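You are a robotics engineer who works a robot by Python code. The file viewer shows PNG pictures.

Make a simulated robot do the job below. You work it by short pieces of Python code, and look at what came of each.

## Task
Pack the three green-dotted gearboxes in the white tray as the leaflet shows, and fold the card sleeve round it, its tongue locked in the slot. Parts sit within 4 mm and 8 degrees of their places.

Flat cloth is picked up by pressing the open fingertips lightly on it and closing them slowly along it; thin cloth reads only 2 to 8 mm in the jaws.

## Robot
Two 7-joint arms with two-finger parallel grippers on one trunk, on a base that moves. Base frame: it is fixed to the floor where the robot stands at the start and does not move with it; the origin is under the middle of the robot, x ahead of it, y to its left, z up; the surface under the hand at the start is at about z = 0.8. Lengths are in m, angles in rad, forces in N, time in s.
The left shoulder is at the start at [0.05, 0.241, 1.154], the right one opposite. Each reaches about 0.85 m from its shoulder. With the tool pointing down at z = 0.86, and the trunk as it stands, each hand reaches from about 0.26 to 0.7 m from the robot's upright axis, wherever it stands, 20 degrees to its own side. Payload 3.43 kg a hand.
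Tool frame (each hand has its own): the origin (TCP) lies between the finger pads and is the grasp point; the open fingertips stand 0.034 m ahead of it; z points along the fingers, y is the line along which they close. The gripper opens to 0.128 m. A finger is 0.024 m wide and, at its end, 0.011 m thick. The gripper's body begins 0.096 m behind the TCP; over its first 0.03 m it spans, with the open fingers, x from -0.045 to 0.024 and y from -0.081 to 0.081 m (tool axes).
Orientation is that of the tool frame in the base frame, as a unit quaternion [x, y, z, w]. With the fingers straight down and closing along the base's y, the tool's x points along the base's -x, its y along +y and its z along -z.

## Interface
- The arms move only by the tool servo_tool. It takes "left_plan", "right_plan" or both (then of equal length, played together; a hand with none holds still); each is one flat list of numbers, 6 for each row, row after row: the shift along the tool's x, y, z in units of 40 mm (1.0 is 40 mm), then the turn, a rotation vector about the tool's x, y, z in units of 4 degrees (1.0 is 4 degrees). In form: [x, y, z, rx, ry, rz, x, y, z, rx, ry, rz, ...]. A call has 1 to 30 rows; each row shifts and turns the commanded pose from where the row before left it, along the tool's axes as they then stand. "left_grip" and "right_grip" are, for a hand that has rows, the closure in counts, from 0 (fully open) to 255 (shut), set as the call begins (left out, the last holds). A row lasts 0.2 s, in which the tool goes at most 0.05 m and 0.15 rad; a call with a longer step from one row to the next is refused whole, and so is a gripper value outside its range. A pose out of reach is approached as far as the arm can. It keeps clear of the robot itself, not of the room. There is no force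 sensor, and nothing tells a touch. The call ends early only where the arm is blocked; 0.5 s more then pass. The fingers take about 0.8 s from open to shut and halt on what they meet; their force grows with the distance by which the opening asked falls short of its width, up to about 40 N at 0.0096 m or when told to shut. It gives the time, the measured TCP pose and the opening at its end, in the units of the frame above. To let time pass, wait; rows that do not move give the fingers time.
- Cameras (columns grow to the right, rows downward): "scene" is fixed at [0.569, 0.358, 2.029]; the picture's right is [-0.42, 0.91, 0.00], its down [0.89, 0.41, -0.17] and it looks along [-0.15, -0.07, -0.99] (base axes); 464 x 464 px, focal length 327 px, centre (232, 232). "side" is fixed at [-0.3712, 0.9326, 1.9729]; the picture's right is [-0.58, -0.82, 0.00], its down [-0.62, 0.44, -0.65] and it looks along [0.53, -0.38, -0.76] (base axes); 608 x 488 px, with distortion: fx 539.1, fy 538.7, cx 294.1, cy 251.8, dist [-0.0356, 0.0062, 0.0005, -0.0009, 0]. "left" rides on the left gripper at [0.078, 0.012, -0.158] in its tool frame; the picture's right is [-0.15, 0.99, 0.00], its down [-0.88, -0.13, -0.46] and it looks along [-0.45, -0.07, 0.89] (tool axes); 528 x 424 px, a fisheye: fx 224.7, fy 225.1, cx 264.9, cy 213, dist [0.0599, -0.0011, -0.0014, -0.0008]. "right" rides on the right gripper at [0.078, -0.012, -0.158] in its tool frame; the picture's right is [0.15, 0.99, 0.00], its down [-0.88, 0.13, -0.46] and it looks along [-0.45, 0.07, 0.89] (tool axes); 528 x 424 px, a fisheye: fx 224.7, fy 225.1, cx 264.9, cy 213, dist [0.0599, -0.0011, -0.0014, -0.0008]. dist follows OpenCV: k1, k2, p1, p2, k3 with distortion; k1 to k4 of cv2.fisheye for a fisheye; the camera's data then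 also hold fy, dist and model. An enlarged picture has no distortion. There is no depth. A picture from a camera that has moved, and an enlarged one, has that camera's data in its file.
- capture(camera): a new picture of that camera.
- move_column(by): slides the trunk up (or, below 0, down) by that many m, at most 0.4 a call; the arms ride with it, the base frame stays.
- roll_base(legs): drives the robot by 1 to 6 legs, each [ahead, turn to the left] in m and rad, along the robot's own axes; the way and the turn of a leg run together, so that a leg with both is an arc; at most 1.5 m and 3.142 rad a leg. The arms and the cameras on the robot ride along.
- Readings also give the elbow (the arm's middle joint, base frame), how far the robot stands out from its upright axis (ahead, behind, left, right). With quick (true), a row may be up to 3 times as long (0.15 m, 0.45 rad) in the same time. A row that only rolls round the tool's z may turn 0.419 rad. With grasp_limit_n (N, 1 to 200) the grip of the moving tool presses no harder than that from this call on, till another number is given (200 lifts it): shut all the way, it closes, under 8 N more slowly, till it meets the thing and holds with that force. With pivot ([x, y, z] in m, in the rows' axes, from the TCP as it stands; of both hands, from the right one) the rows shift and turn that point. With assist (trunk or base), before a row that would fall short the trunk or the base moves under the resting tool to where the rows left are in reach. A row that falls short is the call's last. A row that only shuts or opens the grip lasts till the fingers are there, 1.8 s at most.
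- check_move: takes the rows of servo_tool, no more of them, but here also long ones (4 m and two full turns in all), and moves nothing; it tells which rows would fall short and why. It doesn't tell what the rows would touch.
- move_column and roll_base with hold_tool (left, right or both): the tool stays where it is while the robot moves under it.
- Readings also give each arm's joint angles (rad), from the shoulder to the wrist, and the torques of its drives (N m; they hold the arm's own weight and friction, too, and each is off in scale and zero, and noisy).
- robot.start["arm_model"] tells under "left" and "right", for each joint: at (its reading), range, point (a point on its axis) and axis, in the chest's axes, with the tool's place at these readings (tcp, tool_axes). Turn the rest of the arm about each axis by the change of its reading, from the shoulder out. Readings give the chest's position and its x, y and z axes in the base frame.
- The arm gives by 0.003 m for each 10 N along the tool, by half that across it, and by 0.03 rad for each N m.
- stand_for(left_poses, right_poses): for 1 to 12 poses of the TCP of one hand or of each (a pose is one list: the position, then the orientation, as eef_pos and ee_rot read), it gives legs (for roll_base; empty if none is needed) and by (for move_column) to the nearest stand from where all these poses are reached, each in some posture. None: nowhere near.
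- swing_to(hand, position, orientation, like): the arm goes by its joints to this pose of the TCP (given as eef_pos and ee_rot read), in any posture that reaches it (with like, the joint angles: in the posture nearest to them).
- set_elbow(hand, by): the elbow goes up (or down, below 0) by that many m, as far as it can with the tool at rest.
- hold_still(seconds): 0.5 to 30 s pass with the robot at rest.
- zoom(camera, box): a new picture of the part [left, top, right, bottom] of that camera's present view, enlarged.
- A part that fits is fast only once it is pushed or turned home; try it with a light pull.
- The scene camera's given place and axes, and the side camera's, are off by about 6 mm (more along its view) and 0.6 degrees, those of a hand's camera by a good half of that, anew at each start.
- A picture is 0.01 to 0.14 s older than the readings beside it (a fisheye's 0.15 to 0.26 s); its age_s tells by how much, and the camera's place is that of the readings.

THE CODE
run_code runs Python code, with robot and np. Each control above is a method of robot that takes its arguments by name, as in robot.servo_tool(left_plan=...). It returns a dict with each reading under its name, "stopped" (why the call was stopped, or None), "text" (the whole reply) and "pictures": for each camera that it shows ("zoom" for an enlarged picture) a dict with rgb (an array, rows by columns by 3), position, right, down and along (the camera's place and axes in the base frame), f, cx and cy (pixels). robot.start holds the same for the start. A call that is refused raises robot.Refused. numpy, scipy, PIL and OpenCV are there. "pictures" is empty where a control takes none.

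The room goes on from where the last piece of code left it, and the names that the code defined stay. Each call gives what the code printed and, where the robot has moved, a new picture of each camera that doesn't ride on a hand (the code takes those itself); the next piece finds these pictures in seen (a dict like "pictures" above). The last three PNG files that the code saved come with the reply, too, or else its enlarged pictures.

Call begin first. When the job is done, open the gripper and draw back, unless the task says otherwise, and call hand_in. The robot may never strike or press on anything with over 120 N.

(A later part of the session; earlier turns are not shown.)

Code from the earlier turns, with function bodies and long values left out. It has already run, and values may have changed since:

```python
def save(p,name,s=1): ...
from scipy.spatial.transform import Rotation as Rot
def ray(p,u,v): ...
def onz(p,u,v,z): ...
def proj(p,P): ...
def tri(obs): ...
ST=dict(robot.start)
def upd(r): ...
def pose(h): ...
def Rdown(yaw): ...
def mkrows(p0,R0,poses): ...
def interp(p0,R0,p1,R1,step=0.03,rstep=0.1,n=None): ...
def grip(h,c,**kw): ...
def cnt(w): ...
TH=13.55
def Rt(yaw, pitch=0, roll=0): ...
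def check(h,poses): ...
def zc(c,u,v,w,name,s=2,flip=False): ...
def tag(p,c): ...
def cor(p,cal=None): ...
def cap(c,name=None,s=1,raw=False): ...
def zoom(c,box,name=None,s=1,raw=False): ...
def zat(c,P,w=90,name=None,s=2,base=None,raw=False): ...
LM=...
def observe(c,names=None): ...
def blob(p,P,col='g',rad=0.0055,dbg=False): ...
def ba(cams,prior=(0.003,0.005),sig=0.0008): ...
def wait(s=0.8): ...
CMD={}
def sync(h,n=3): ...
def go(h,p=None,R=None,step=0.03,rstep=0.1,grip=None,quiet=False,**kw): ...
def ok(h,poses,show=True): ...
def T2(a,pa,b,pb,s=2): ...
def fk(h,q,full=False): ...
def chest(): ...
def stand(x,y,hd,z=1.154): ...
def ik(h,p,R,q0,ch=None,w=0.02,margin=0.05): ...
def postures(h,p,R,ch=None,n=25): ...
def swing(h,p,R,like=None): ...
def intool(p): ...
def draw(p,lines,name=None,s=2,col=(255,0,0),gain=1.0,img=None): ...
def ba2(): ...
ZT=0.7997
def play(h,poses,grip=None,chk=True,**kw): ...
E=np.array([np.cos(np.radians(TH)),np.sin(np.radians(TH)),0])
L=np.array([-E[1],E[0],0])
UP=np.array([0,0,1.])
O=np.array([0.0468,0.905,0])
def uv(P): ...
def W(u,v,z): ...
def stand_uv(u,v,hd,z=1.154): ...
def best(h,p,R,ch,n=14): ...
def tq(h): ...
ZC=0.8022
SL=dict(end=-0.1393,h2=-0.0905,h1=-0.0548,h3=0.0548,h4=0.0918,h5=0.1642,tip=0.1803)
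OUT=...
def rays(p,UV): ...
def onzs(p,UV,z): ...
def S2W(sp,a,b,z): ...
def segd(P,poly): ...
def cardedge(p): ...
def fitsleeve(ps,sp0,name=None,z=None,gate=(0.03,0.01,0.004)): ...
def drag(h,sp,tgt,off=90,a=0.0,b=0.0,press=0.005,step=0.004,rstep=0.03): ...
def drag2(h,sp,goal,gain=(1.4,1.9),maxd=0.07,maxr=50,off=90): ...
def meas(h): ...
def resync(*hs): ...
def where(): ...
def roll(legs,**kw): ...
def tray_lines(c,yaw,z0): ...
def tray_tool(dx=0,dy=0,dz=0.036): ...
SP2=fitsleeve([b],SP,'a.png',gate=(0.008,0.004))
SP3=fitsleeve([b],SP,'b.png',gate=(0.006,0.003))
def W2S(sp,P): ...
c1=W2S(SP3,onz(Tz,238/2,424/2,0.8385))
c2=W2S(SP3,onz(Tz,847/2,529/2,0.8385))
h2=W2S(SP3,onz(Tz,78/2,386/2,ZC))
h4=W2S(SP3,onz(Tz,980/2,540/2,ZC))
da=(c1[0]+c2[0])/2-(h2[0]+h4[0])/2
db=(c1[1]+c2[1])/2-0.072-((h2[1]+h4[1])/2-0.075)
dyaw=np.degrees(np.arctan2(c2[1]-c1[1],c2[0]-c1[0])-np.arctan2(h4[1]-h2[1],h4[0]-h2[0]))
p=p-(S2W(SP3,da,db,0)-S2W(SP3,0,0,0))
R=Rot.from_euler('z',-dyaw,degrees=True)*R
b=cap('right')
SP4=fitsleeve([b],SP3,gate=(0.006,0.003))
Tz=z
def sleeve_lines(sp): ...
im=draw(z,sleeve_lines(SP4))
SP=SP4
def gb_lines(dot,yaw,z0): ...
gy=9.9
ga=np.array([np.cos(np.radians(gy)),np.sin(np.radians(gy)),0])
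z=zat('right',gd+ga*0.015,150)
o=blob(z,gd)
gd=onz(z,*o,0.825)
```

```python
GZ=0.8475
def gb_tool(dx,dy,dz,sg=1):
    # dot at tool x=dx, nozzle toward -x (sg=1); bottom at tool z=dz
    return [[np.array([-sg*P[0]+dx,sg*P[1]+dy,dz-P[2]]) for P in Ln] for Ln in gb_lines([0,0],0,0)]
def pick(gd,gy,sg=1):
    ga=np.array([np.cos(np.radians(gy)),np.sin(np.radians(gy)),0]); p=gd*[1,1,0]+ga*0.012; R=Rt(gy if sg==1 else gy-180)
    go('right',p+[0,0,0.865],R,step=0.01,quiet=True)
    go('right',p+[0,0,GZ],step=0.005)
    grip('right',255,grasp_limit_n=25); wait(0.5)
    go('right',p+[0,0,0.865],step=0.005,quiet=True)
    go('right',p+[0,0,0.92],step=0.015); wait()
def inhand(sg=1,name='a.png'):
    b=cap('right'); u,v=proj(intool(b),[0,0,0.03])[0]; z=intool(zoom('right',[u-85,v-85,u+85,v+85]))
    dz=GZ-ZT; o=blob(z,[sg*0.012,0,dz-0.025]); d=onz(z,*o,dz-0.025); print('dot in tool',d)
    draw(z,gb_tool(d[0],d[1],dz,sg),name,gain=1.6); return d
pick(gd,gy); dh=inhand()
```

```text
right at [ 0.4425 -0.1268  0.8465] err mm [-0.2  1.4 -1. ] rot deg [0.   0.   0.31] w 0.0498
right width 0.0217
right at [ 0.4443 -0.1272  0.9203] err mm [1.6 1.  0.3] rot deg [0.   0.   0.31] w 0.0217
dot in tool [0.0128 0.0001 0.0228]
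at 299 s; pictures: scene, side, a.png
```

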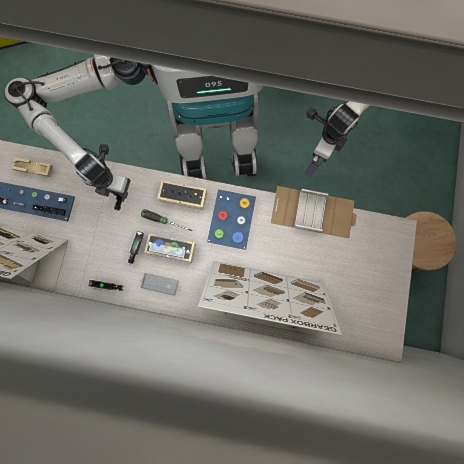

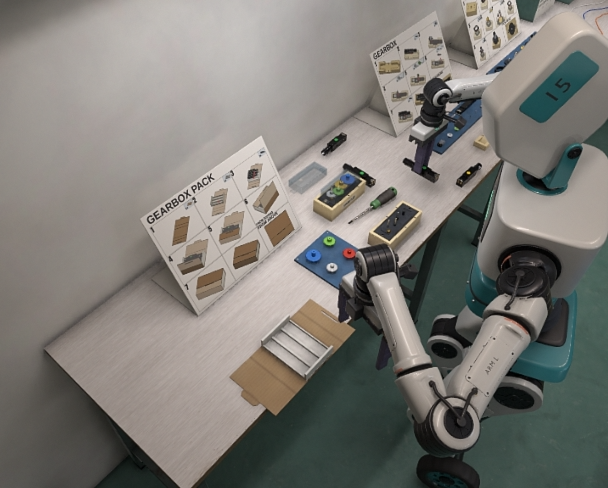

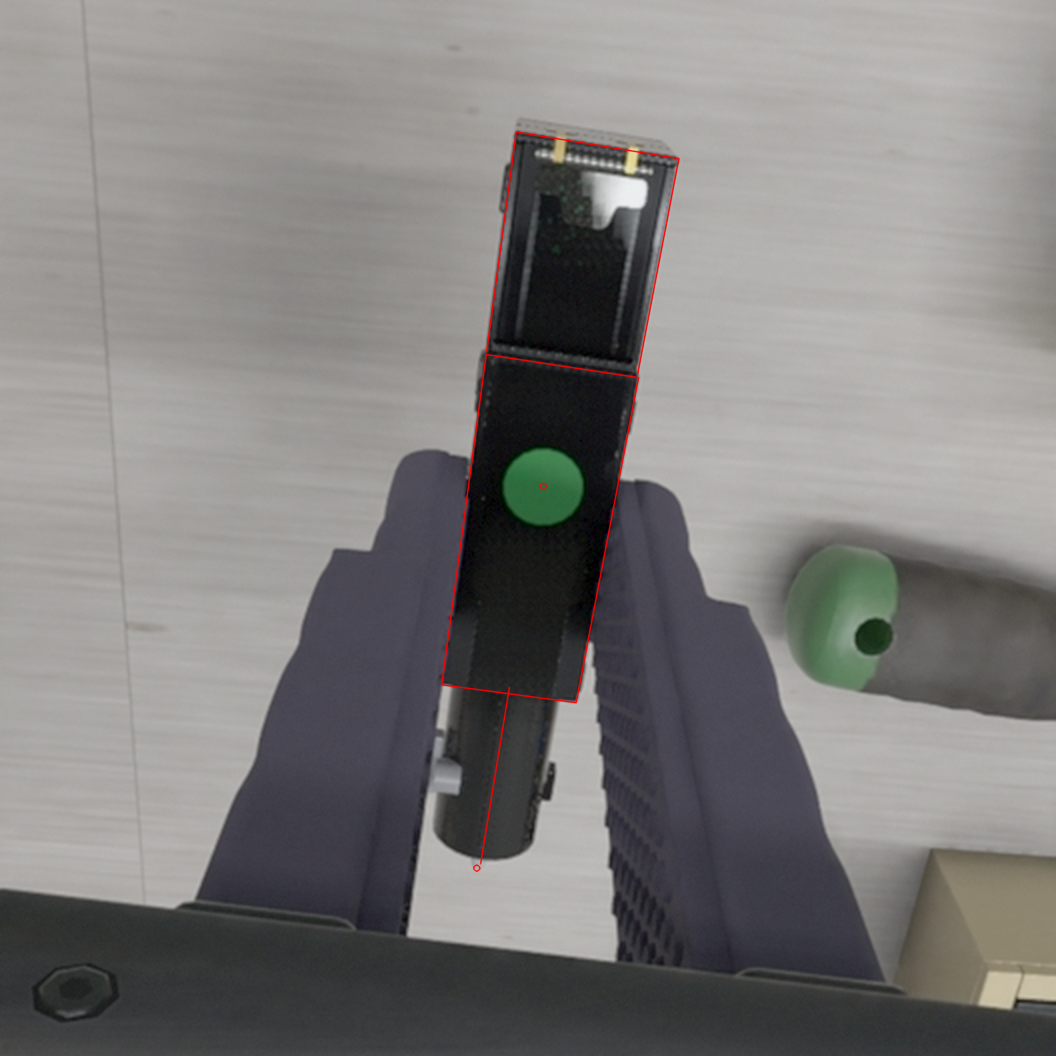

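```python
go('right',W(0.12,-0.90,0.96),Rt(TH-15),step=0.025)
roll([[0,50]])
TR=np.array([SP[0]+0.0008,SP[1]+0.0013,SP[2]-90])   # tray centre u,v and yaw
def place_pose(k,dh,z,off=0.0):
    y=np.radians(TR[2]); a=E*np.cos(y)+L*np.sin(y); b=np.cross(UP,a)
    return W(TR[0],TR[1],z)+a*(-0.0168+dh[0])+b*(k*0.0337+off-dh[1]),Rt(TH+TR[2])
p,R=place_pose(0,dh,0.93); go('right',p,R,step=0.02,quiet=True)
p,R=place_pose(0,dh,0.885); go('right',p,R,step=0.01); wait()
def look_tray(name='a.png',w=190):
    b=cap('right'); u,v=proj(intool(b),[0.005,0,0.05])[0]; z=zoom('right',[u-w/2,v-w/2,u+w/2,v+w/2])
    draw(z,tray_lines(W(TR[0],TR[1],0),TH+TR[2],ZC),name,gain=1.3); return z
Tz=look_tray()
```

```text
right at [0.3751 0.0575 0.9579] err mm [ 0.8 -0.7 -2.1] rot deg [ 0.46 -0.23  0.19] w 0.0217
robot uv [-0.3065 -0.8573  1.1535] heading 68.93 stands out [0.447, 0.28, 0.608, 0.514]
right at [0.1826 0.5226 0.8851] err mm [-0.2  1.7  0.1] rot deg [ 0.1   0.13 -0.16] w 0.0217
at 309 s; pictures: scene, side, a.png
```

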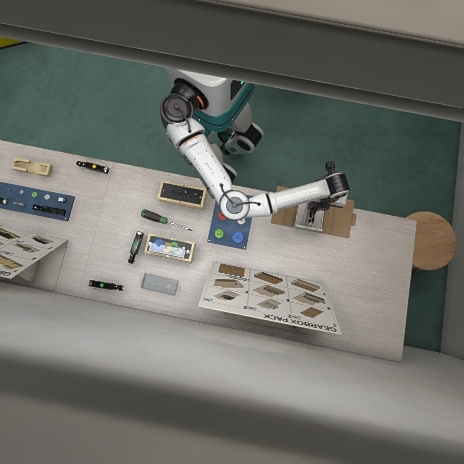

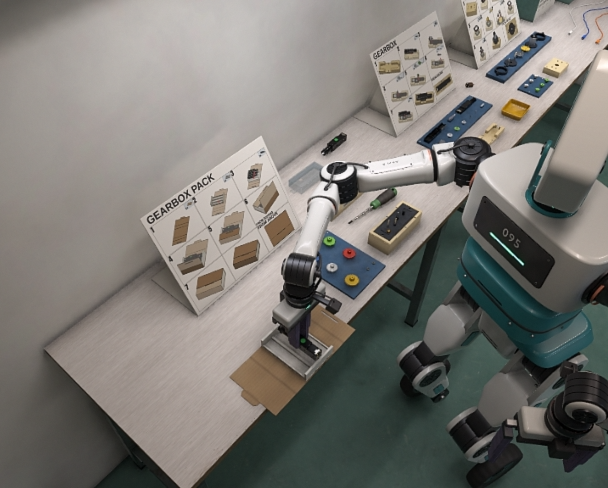

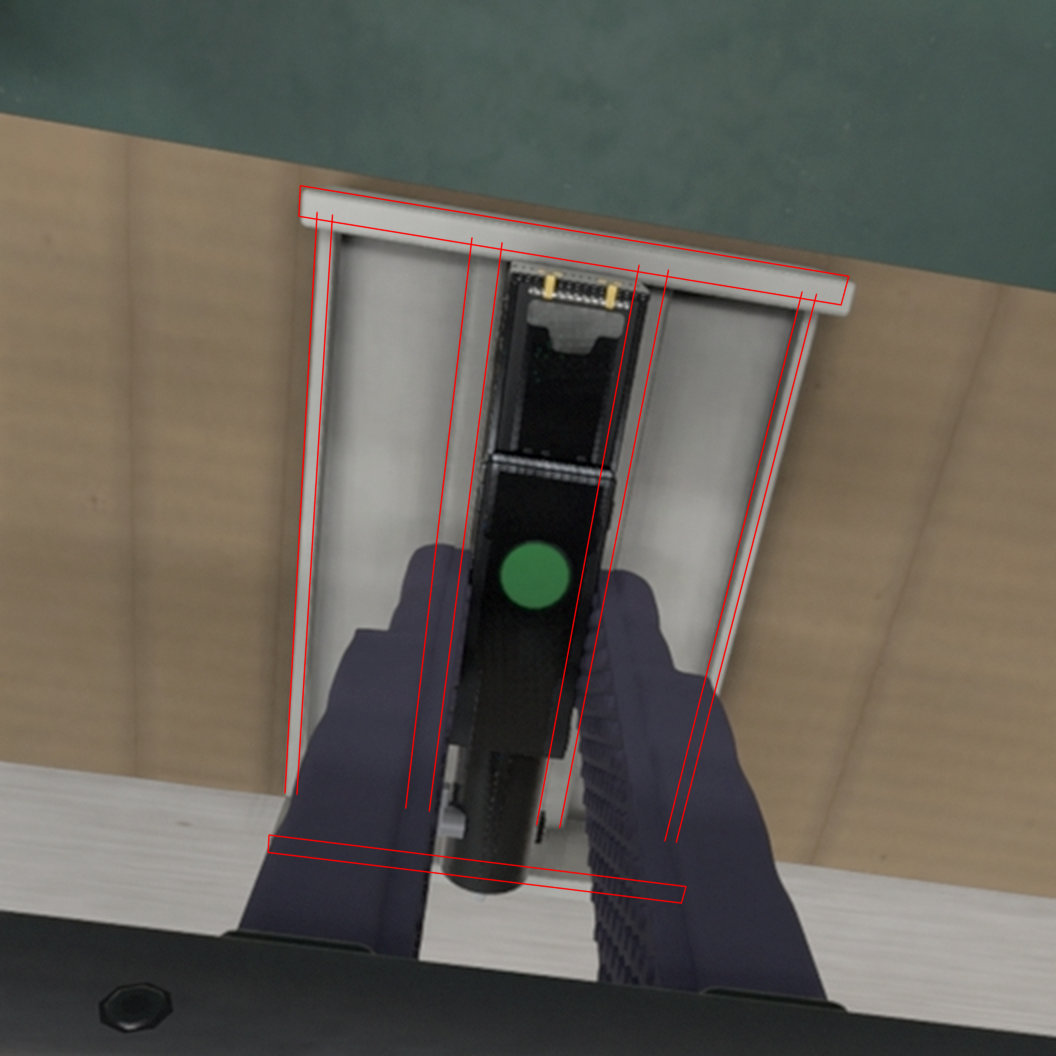

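```python
def wallfix(z,pa,pb,k,dh,off=0.0,gap=0.0015):
    zt=CMD['right'][0][2]-(ZC+0.030); q=intool(z)
    A=onz(q,pa[0]/2,pa[1]/2,zt); B=onz(q,pb[0]/2,pb[1]/2,zt); print(A,B,np.linalg.norm(A-B))
    e=(B-A)/np.linalg.norm(B-A); ang=np.degrees(np.arctan2(e[0],e[1])); M=(A+B)/2+e*(k*0.0337+off)
    dx=M[0]-(dh[0]+0.0488+gap); dy=M[1]-dh[1]+np.radians(ang)*0.063
    print('shift tool x,y mm',dx*1e3,dy*1e3,'wall angle',ang); return dx,dy,ang
dx,dy,ang=wallfix(Tz,(300,224),(849,316),0,dh)
p,R=CMD['right']; assert max(abs(dx),abs(dy))<0.004
p=p+R.apply([dx,dy,0]); R=R*Rot.from_euler('z',-ang,degrees=True)
go('right',p,R,step=0.002,quiet=True)
go('right',p*[1,1,0]+[0,0,0.872],step=0.003); wait()
b=cap('right'); u,v=proj(intool(b),[0.06,0,0.04])[0]; z=zoom('right',[u-45,v-45,u+45,v+45]); draw(z,[],'a.png',gain=1.4)
zat('side',W(TR[0],TR[1],0.82),80,'b.png',1.5);
```

```text
[ 0.0615 -0.0501  0.0528] [0.0613 0.0519 0.0528] 0.1020371003201731
shift tool x,y mm -1.6839411119323466 0.610705942114944 wall angle -0.15999076654127217
right at [0.1839 0.5219 0.8717] err mm [-0.4 -0.  -0.3] rot deg [0.11 0.01 0.12] w 0.0217
at 312 s; pictures: scene, side, a.png, b.png
```

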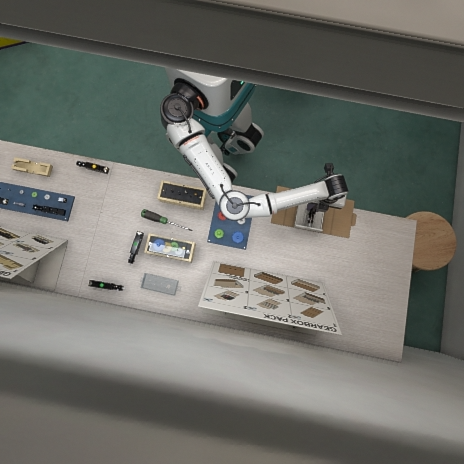

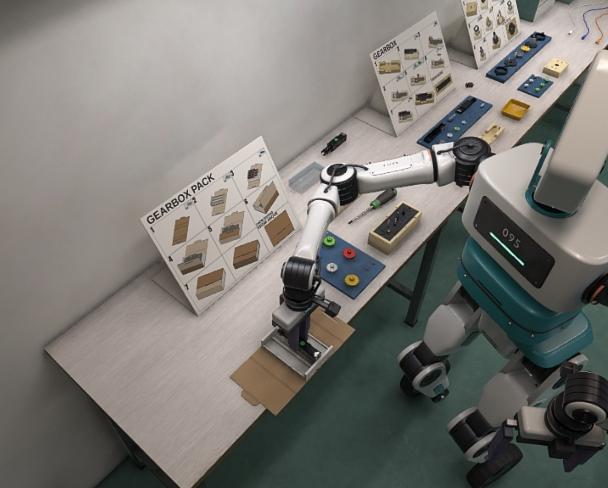

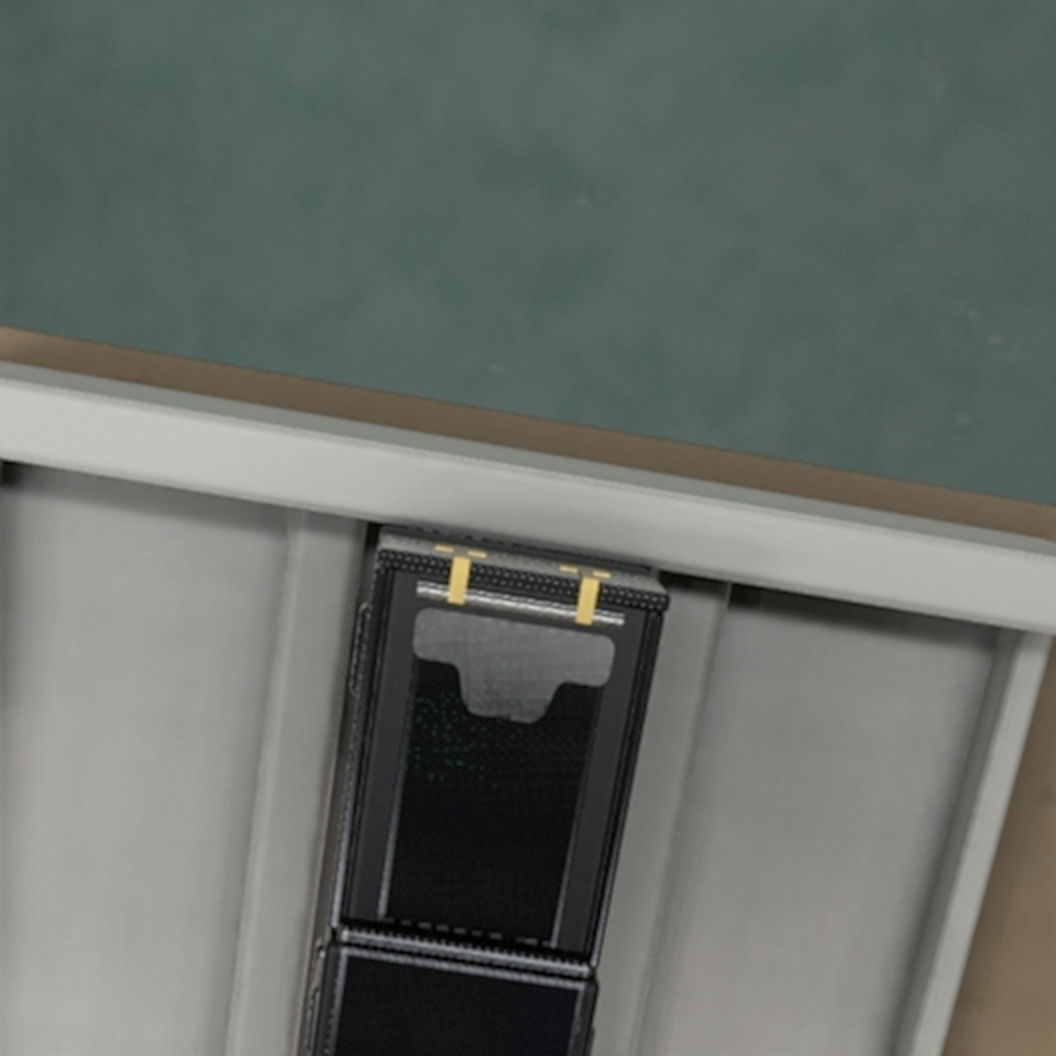

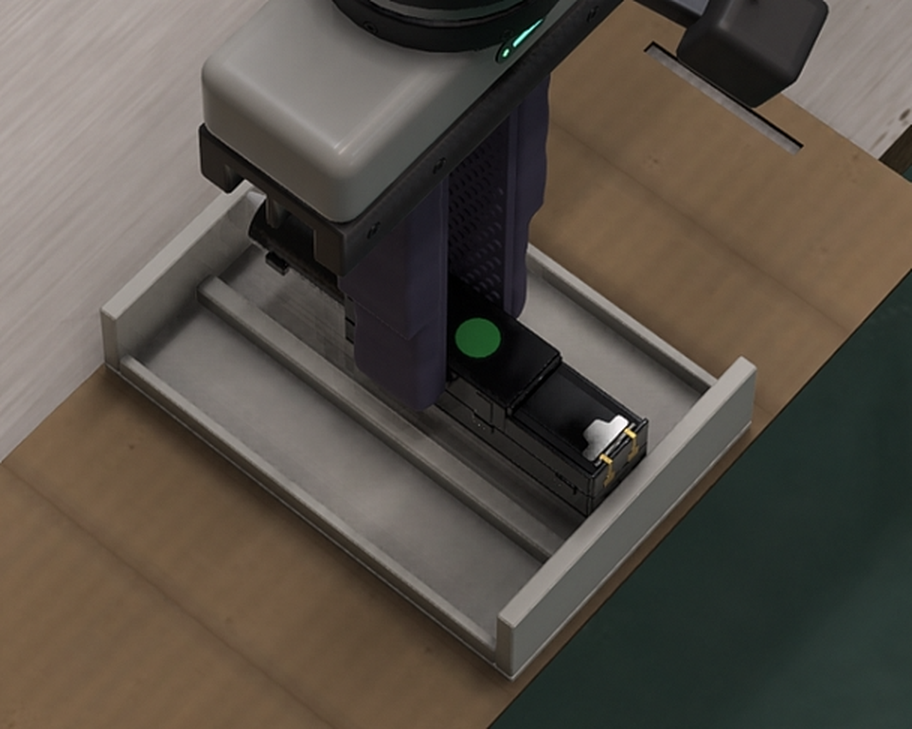

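```python
go('right',p*[1,1,0]+[0,0,0.861],step=0.002); wait()
d2=inhand(name='b.png'); print((d2-dh)*1e3)
if np.linalg.norm(d2-dh)<0.0005:
    for zz in(0.856,0.854,0.8525,0.8515):
        go('right',p*[1,1,0]+[0,0,zz],step=0.002); wait(0.5); print(zz,meas('right')[0][2],tq('right'))
    d2=inhand(name='b.png'); print((d2-dh)*1e3)
zat('side',W(TR[0],TR[1],0.82),80,'a.png',1.5);
```

```text
right at [0.1839 0.5213 0.8619] err mm [-0.4 -0.6  0.9] rot deg [0.1  0.13 0.12] w 0.0217
dot in tool [0.0127 0.0001 0.0228]
[-0.0881 -0.0545  0.    ]
right at [0.1832 0.5227 0.8561] err mm [-1.1  0.8  0.1] rot deg [0.1  0.13 0.12] w 0.0217
0.856 0.8557932440211982 [14.51 -0.43  7.68 -0.27  0.05  0.   -0.01]
right at [0.1846 0.523  0.8536] err mm [ 0.3  1.1 -0.4] rot deg [0.1  0.13 0.12] w 0.0217
0.854 0.853670356707076 [14.62 -0.23  7.77 -0.03  0.12 -0.03  0.08]
right at [0.184  0.523  0.8521] err mm [-0.3  1.1 -0.4] rot deg [0.11 0.01 0.  ] w 0.0217
0.8525 0.8518480914688393 [14.66 -1.09  7.1   0.02  0.09 -0.03  0.06]
right at [0.1835 0.5221 0.8534] err mm [-0.8  0.2  1.9] rot deg [0.11 0.01 0.  ] w 0.0217
0.8515 0.8533410696858132 [14.92 -0.3   7.67  0.24  0.07 -0.01  0.02]
dot in tool [0.0127 0.0001 0.0228]
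[-0.1116 -0.0401  0.    ]
at 319 s; pictures: scene, side, b.png, a.png
```

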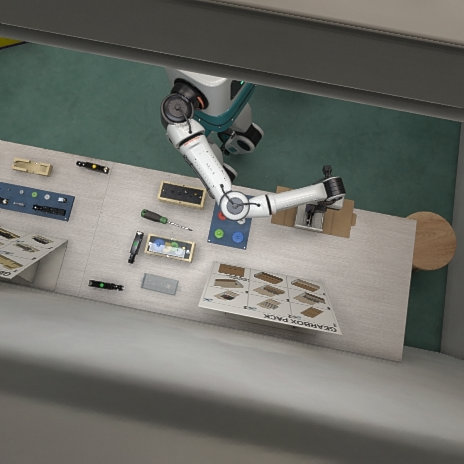

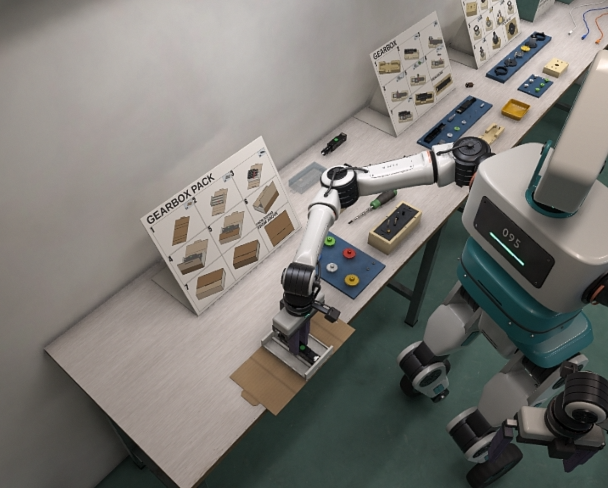

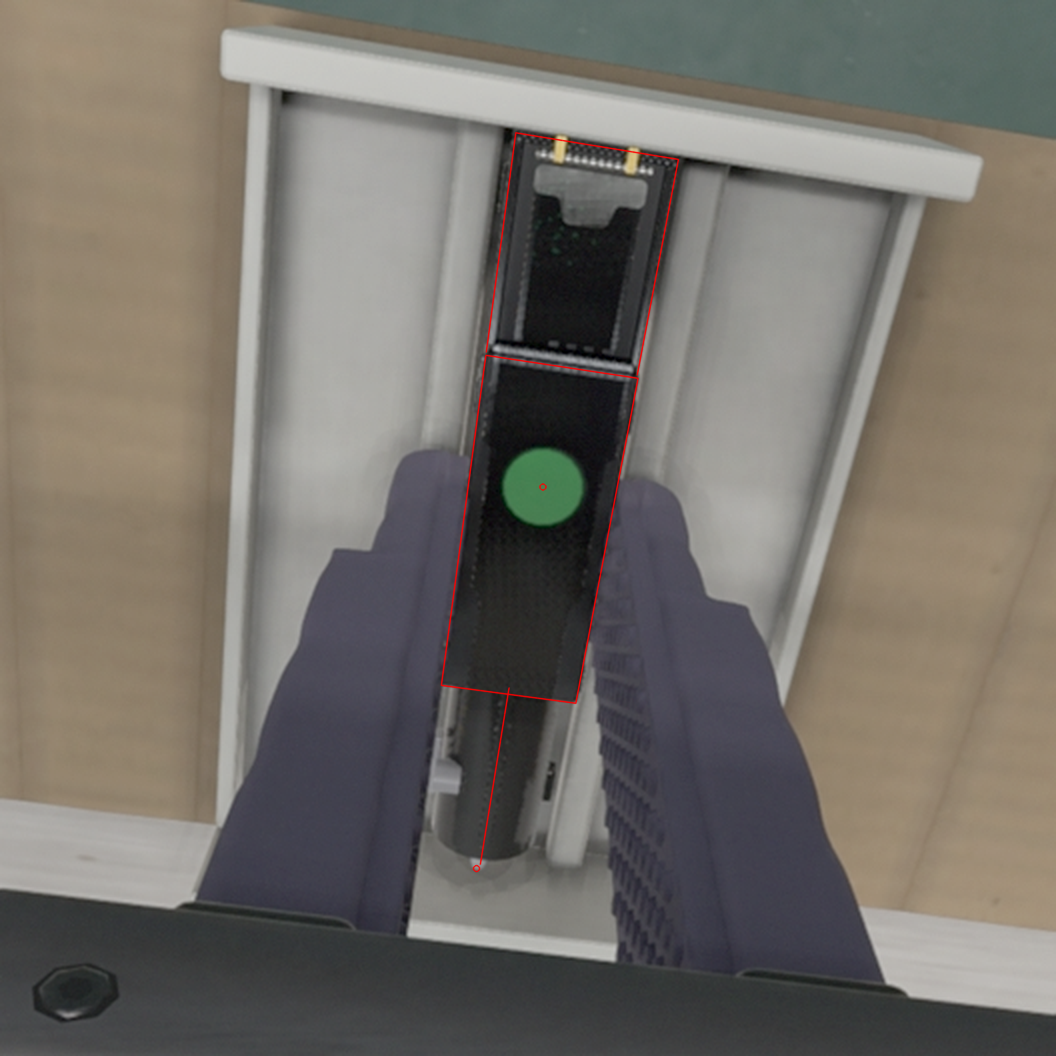

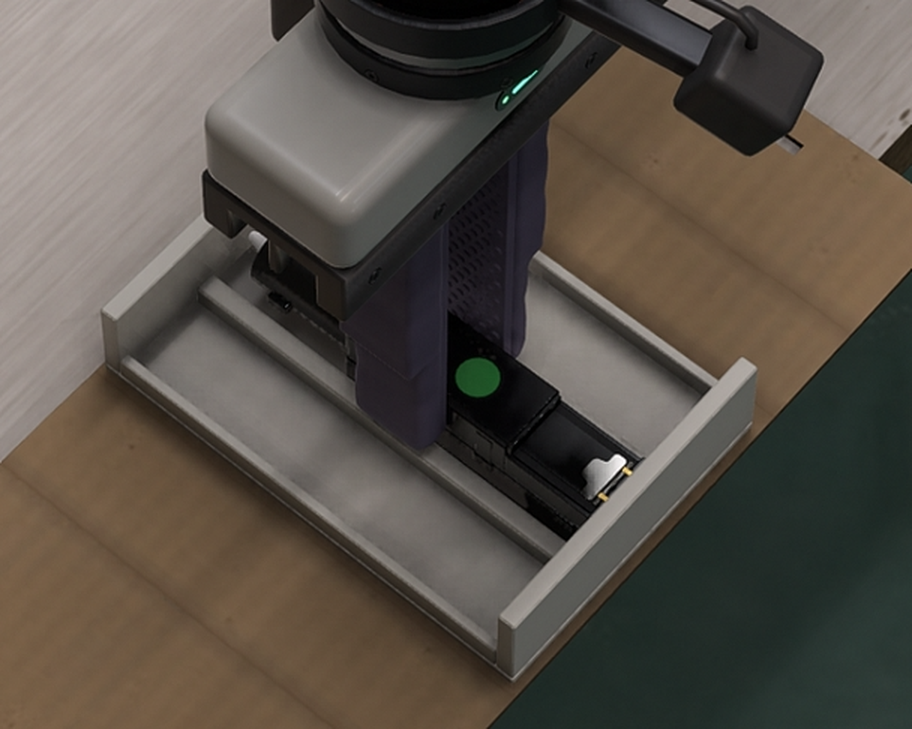

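```python
TR[0]+=0.0016; TR[1]+=0.0006
grip('right',cnt(0.027)); wait(0.5); print(ST['right_grip_width'])
go('right',p*[1,1,0]+[0,0,0.87],step=0.004,quiet=True)
go('right',p*[1,1,0]+[0,0,0.91]+E*0.02,step=0.015,grip=cnt(0.08)); wait()
look_tray('b.png',160)
go('right',W(0.02,-0.55,0.96),Rt(TH),quiet=True)
roll([[0,-45]])
gy=15.5; gd=LM['g2']; ga=np.array([np.cos(np.radians(gy)),np.sin(np.radians(gy)),0])
go('right',gd*[1,1,0]+ga*0.01+[0,0,0.95],Rt(gy),grip=cnt(0.038),quiet=True)
go('right',gd*[1,1,0]+ga*0.01+[0,0,0.895],Rt(gy)); wait()
z=zat('right',gd+ga*0.015,150); o=blob(z,gd); print(o,(onz(z,*o,0.825)-gd)*1e3); gd=onz(z,*o,0.825)
draw(z,gb_lines(gd,gy,ZT),'a.png',gain=1.6);
```

```text
right width 0.027
0.027
right at [0.2039 0.5278 0.9114] err mm [0.2 1.2 1.4] rot deg [0.1  0.13 0.12] w 0.0794
robot uv [-0.3064 -0.8574  1.1535] heading 23.67 stands out [0.472, 0.28, 0.608, 0.522]
right at [ 0.5928 -0.014   0.8933] err mm [ 0.8  0.9 -1.7] rot deg [0.1  0.13 0.01] w 0.0382
(np.float64(269.84215328467155), np.float64(231.54835766423358)) [ 0.0229 -0.7218  0.1178]
at 332 s; pictures: scene, side, b.png, a.png
```

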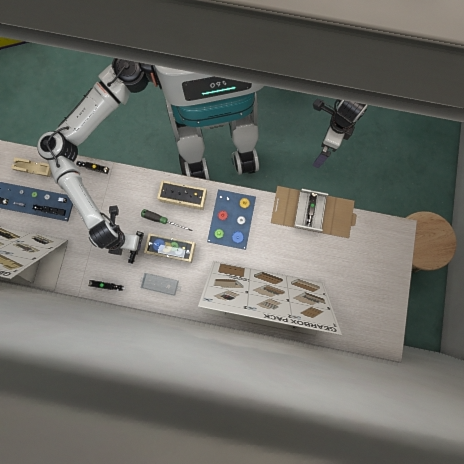

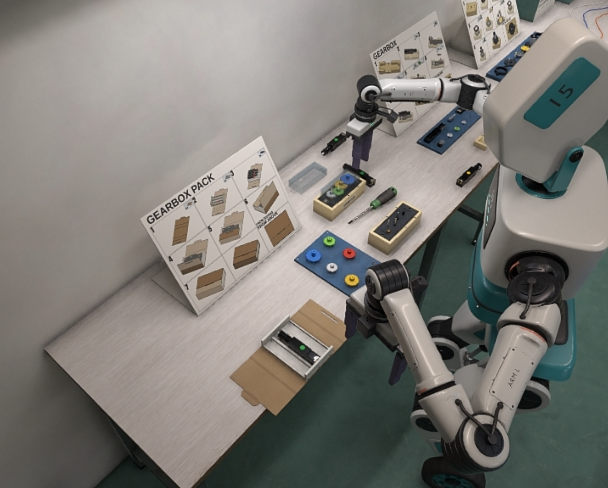

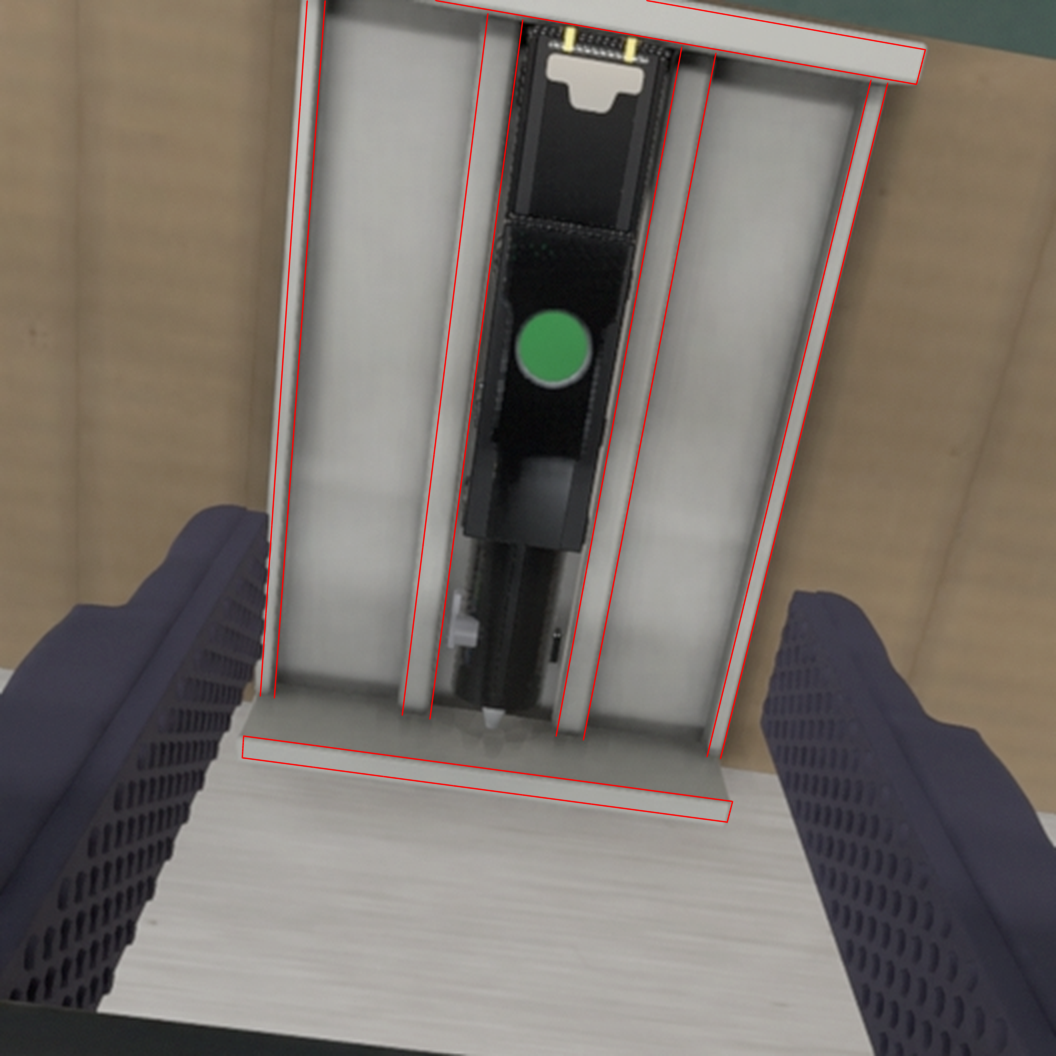

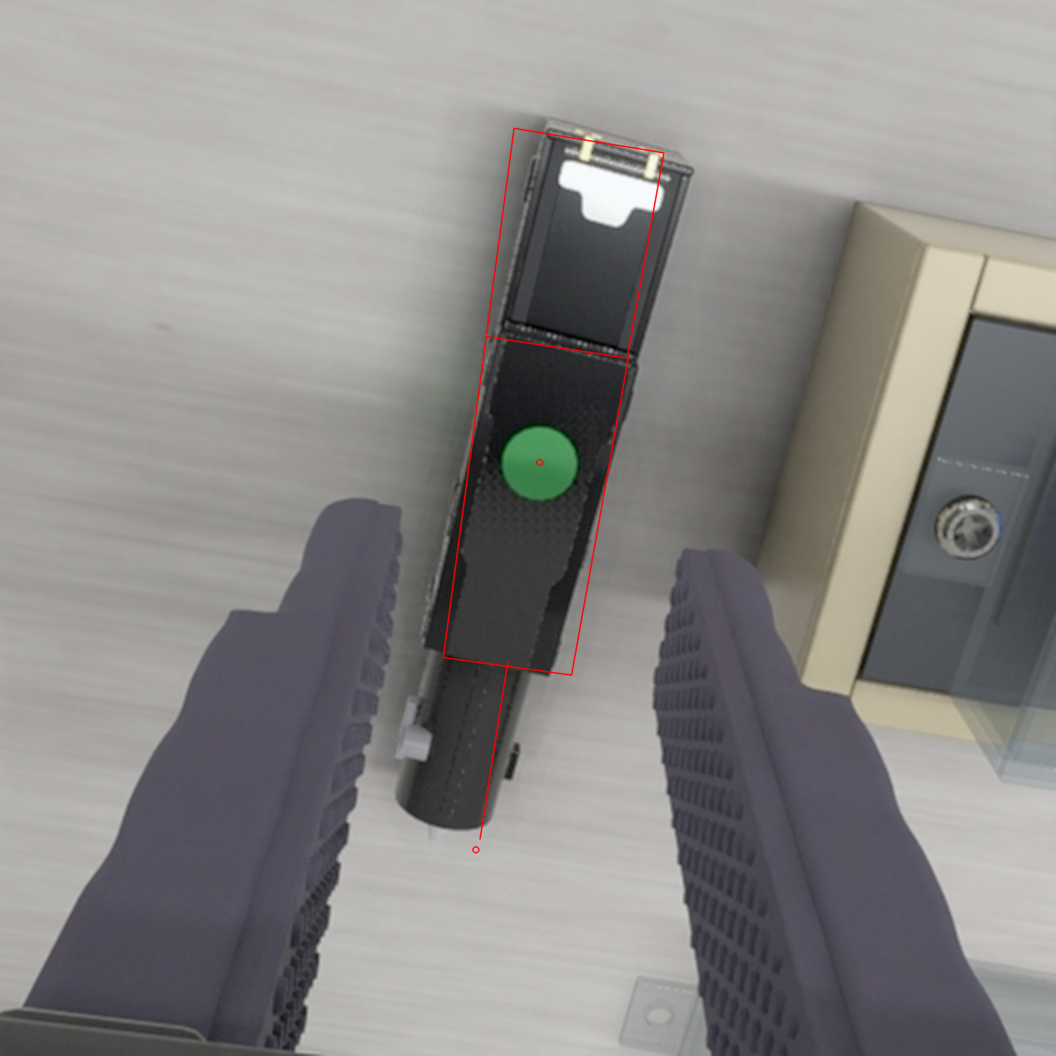

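```python
def gyaw(z,rear,front):
    r=np.mean([onz(z,a[0]/2,a[1]/2,ZT+0.0225) for a in rear],0); f=np.mean([onz(z,a[0]/2,a[1]/2,ZT+0.0243) for a in front],0)
    return np.degrees(np.arctan2(f[1]-r[1],f[0]-r[0]))
gy=gyaw(z,[(546,132),(693,170)],[(426,648),(549,675)]); print(gy,'box',uv(onz(z,860/2,201/2,ZT))-uv(gd))
pick(gd,gy); dh=inhand(name='b.png')
go('right',W(0.2,-0.98,0.96),Rt(TH-10),step=0.025,quiet=True)
go('right',W(0.12,-0.88,0.96),Rt(TH-15),step=0.025,quiet=True)
roll([[0,45]])
K,OFF=-1,-0.0012
p,R=place_pose(K,dh,0.93,OFF); go('right',p,R,step=0.02,quiet=True)
p,R=place_pose(K,dh,0.885,OFF); go('right',p,R,step=0.01); wait()
Tz=look_tray(w=200)
```

```text
9.88617450837203 box [-0.0463  0.0457 -0.0253]
right at [ 0.5938 -0.0155  0.8456] err mm [-0.4  0.7 -1.9] rot deg [0.22 0.13 0.21] w 0.0382
right width 0.022
right at [ 0.5955 -0.0162  0.9199] err mm [ 1.3  0.  -0.1] rot deg [ 0.22  0.13 -0.13] w 0.022
dot in tool [0.012  0.0001 0.0228]
robot uv [-0.3061 -0.8579  1.152 ] heading 69.34 stands out [0.44, 0.28, 0.608, 0.529]
right at [0.1923 0.4866 0.8847] err mm [ 0.4 -1.3 -0.3] rot deg [0.33 0.16 0.2 ] w 0.022
at 350 s; pictures: scene, side, b.png, a.png
```

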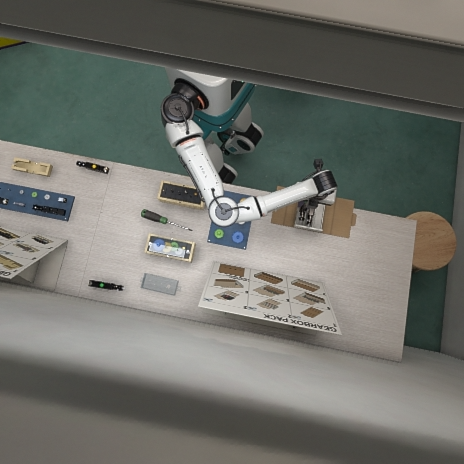

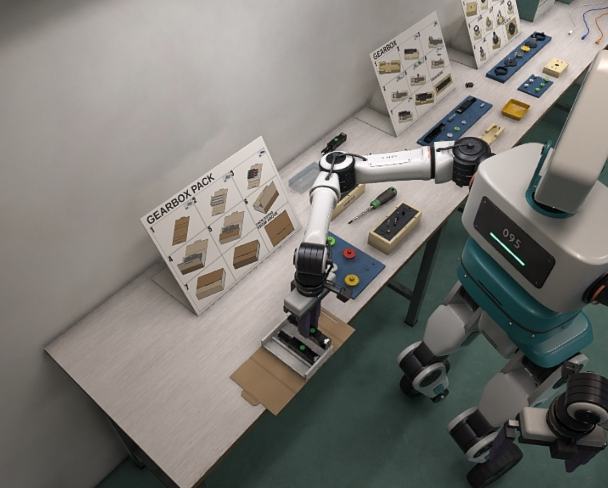

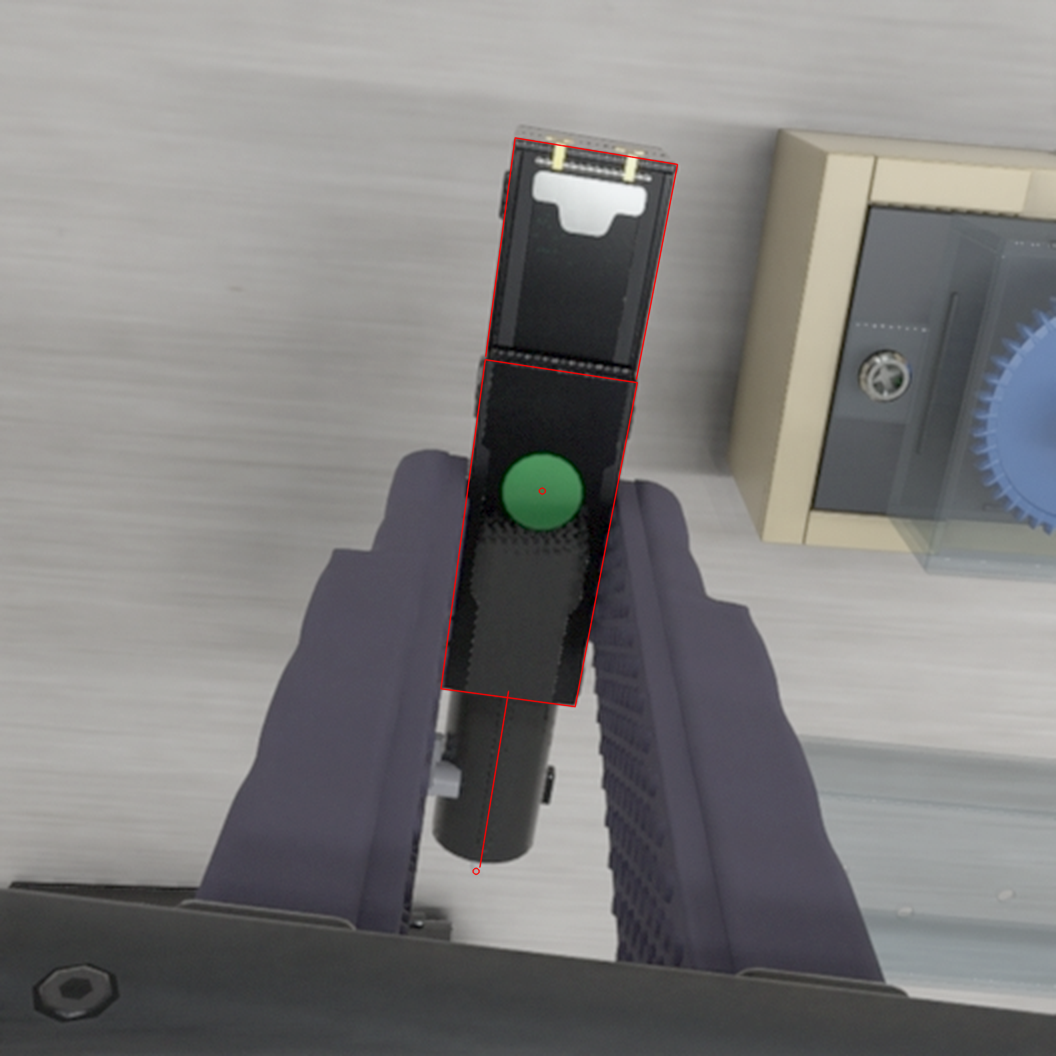

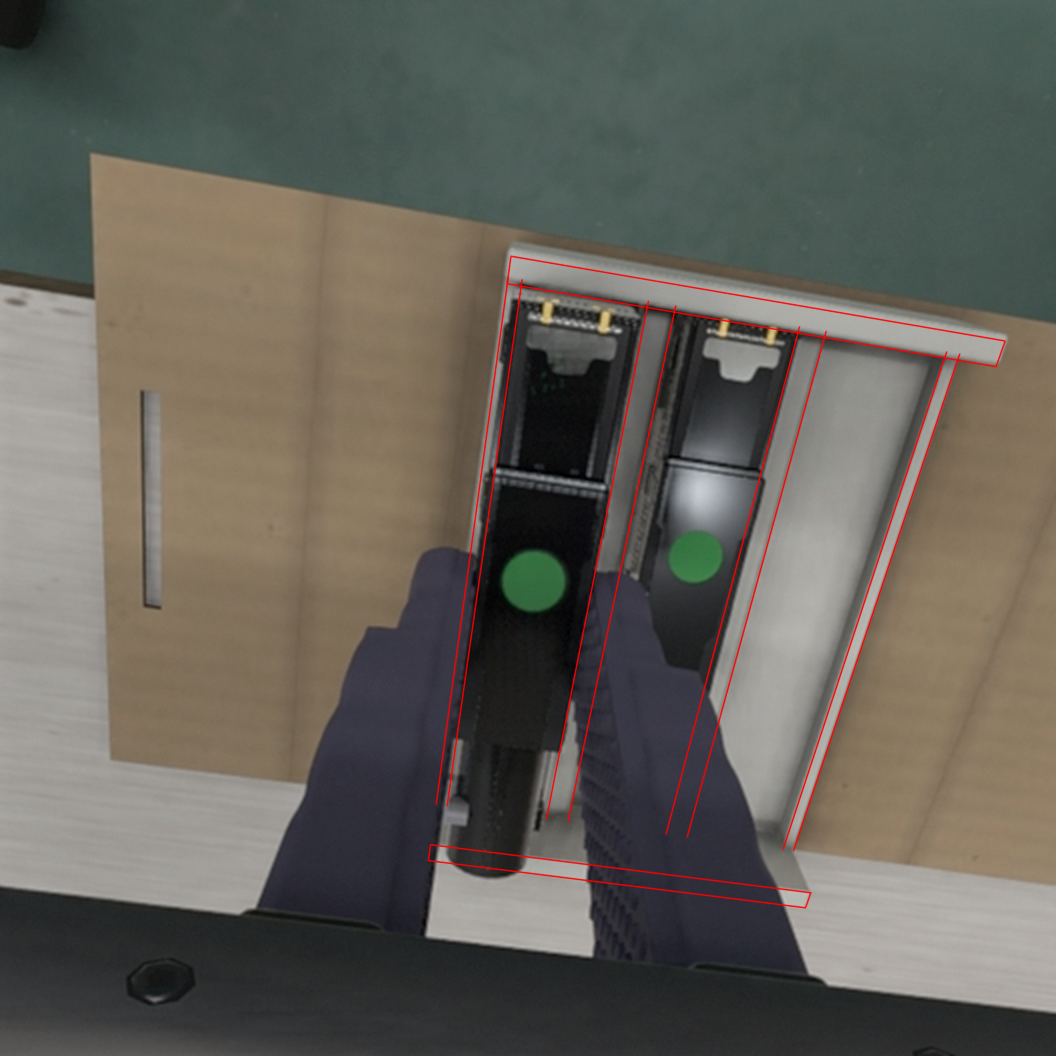

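```python
def lower(pa,pb):
    dx,dy,ang=wallfix(Tz,pa,pb,K,dh,OFF)
    p,R=CMD['right']; assert max(abs(dx),abs(dy))<0.004 and abs(ang)<1.5
    p=p+R.apply([dx,dy,0]); R=R*Rot.from_euler('z',-ang,degrees=True)
    go('right',p,R,step=0.002,quiet=True)
    go('right',p*[1,1,0]+[0,0,0.865],step=0.003); wait()
    d2=inhand(name='b.png'); print((d2-dh)*1e3); return p,np.linalg.norm(d2-dh)<0.0005
p,good=lower((506,283),(996,365))
zat('side',W(TR[0],TR[1],0.82),80,'a.png',1.5);
```

```text
[ 0.0609 -0.0129  0.0528] [0.0606 0.087  0.0528] 0.09989328338126616
shift tool x,y mm -1.439074618331336 1.9182540230990652 wall angle -0.1584985101398921
right at [0.1921 0.4897 0.865 ] err mm [-0.7 -0.4  0. ] rot deg [-0.   -0.   -0.11] w 0.022
dot in tool [0.0119 0.0001 0.0228]
[-0.1693 -0.0285  0.    ]
at 353 s; pictures: scene, side, b.png, a.png
```

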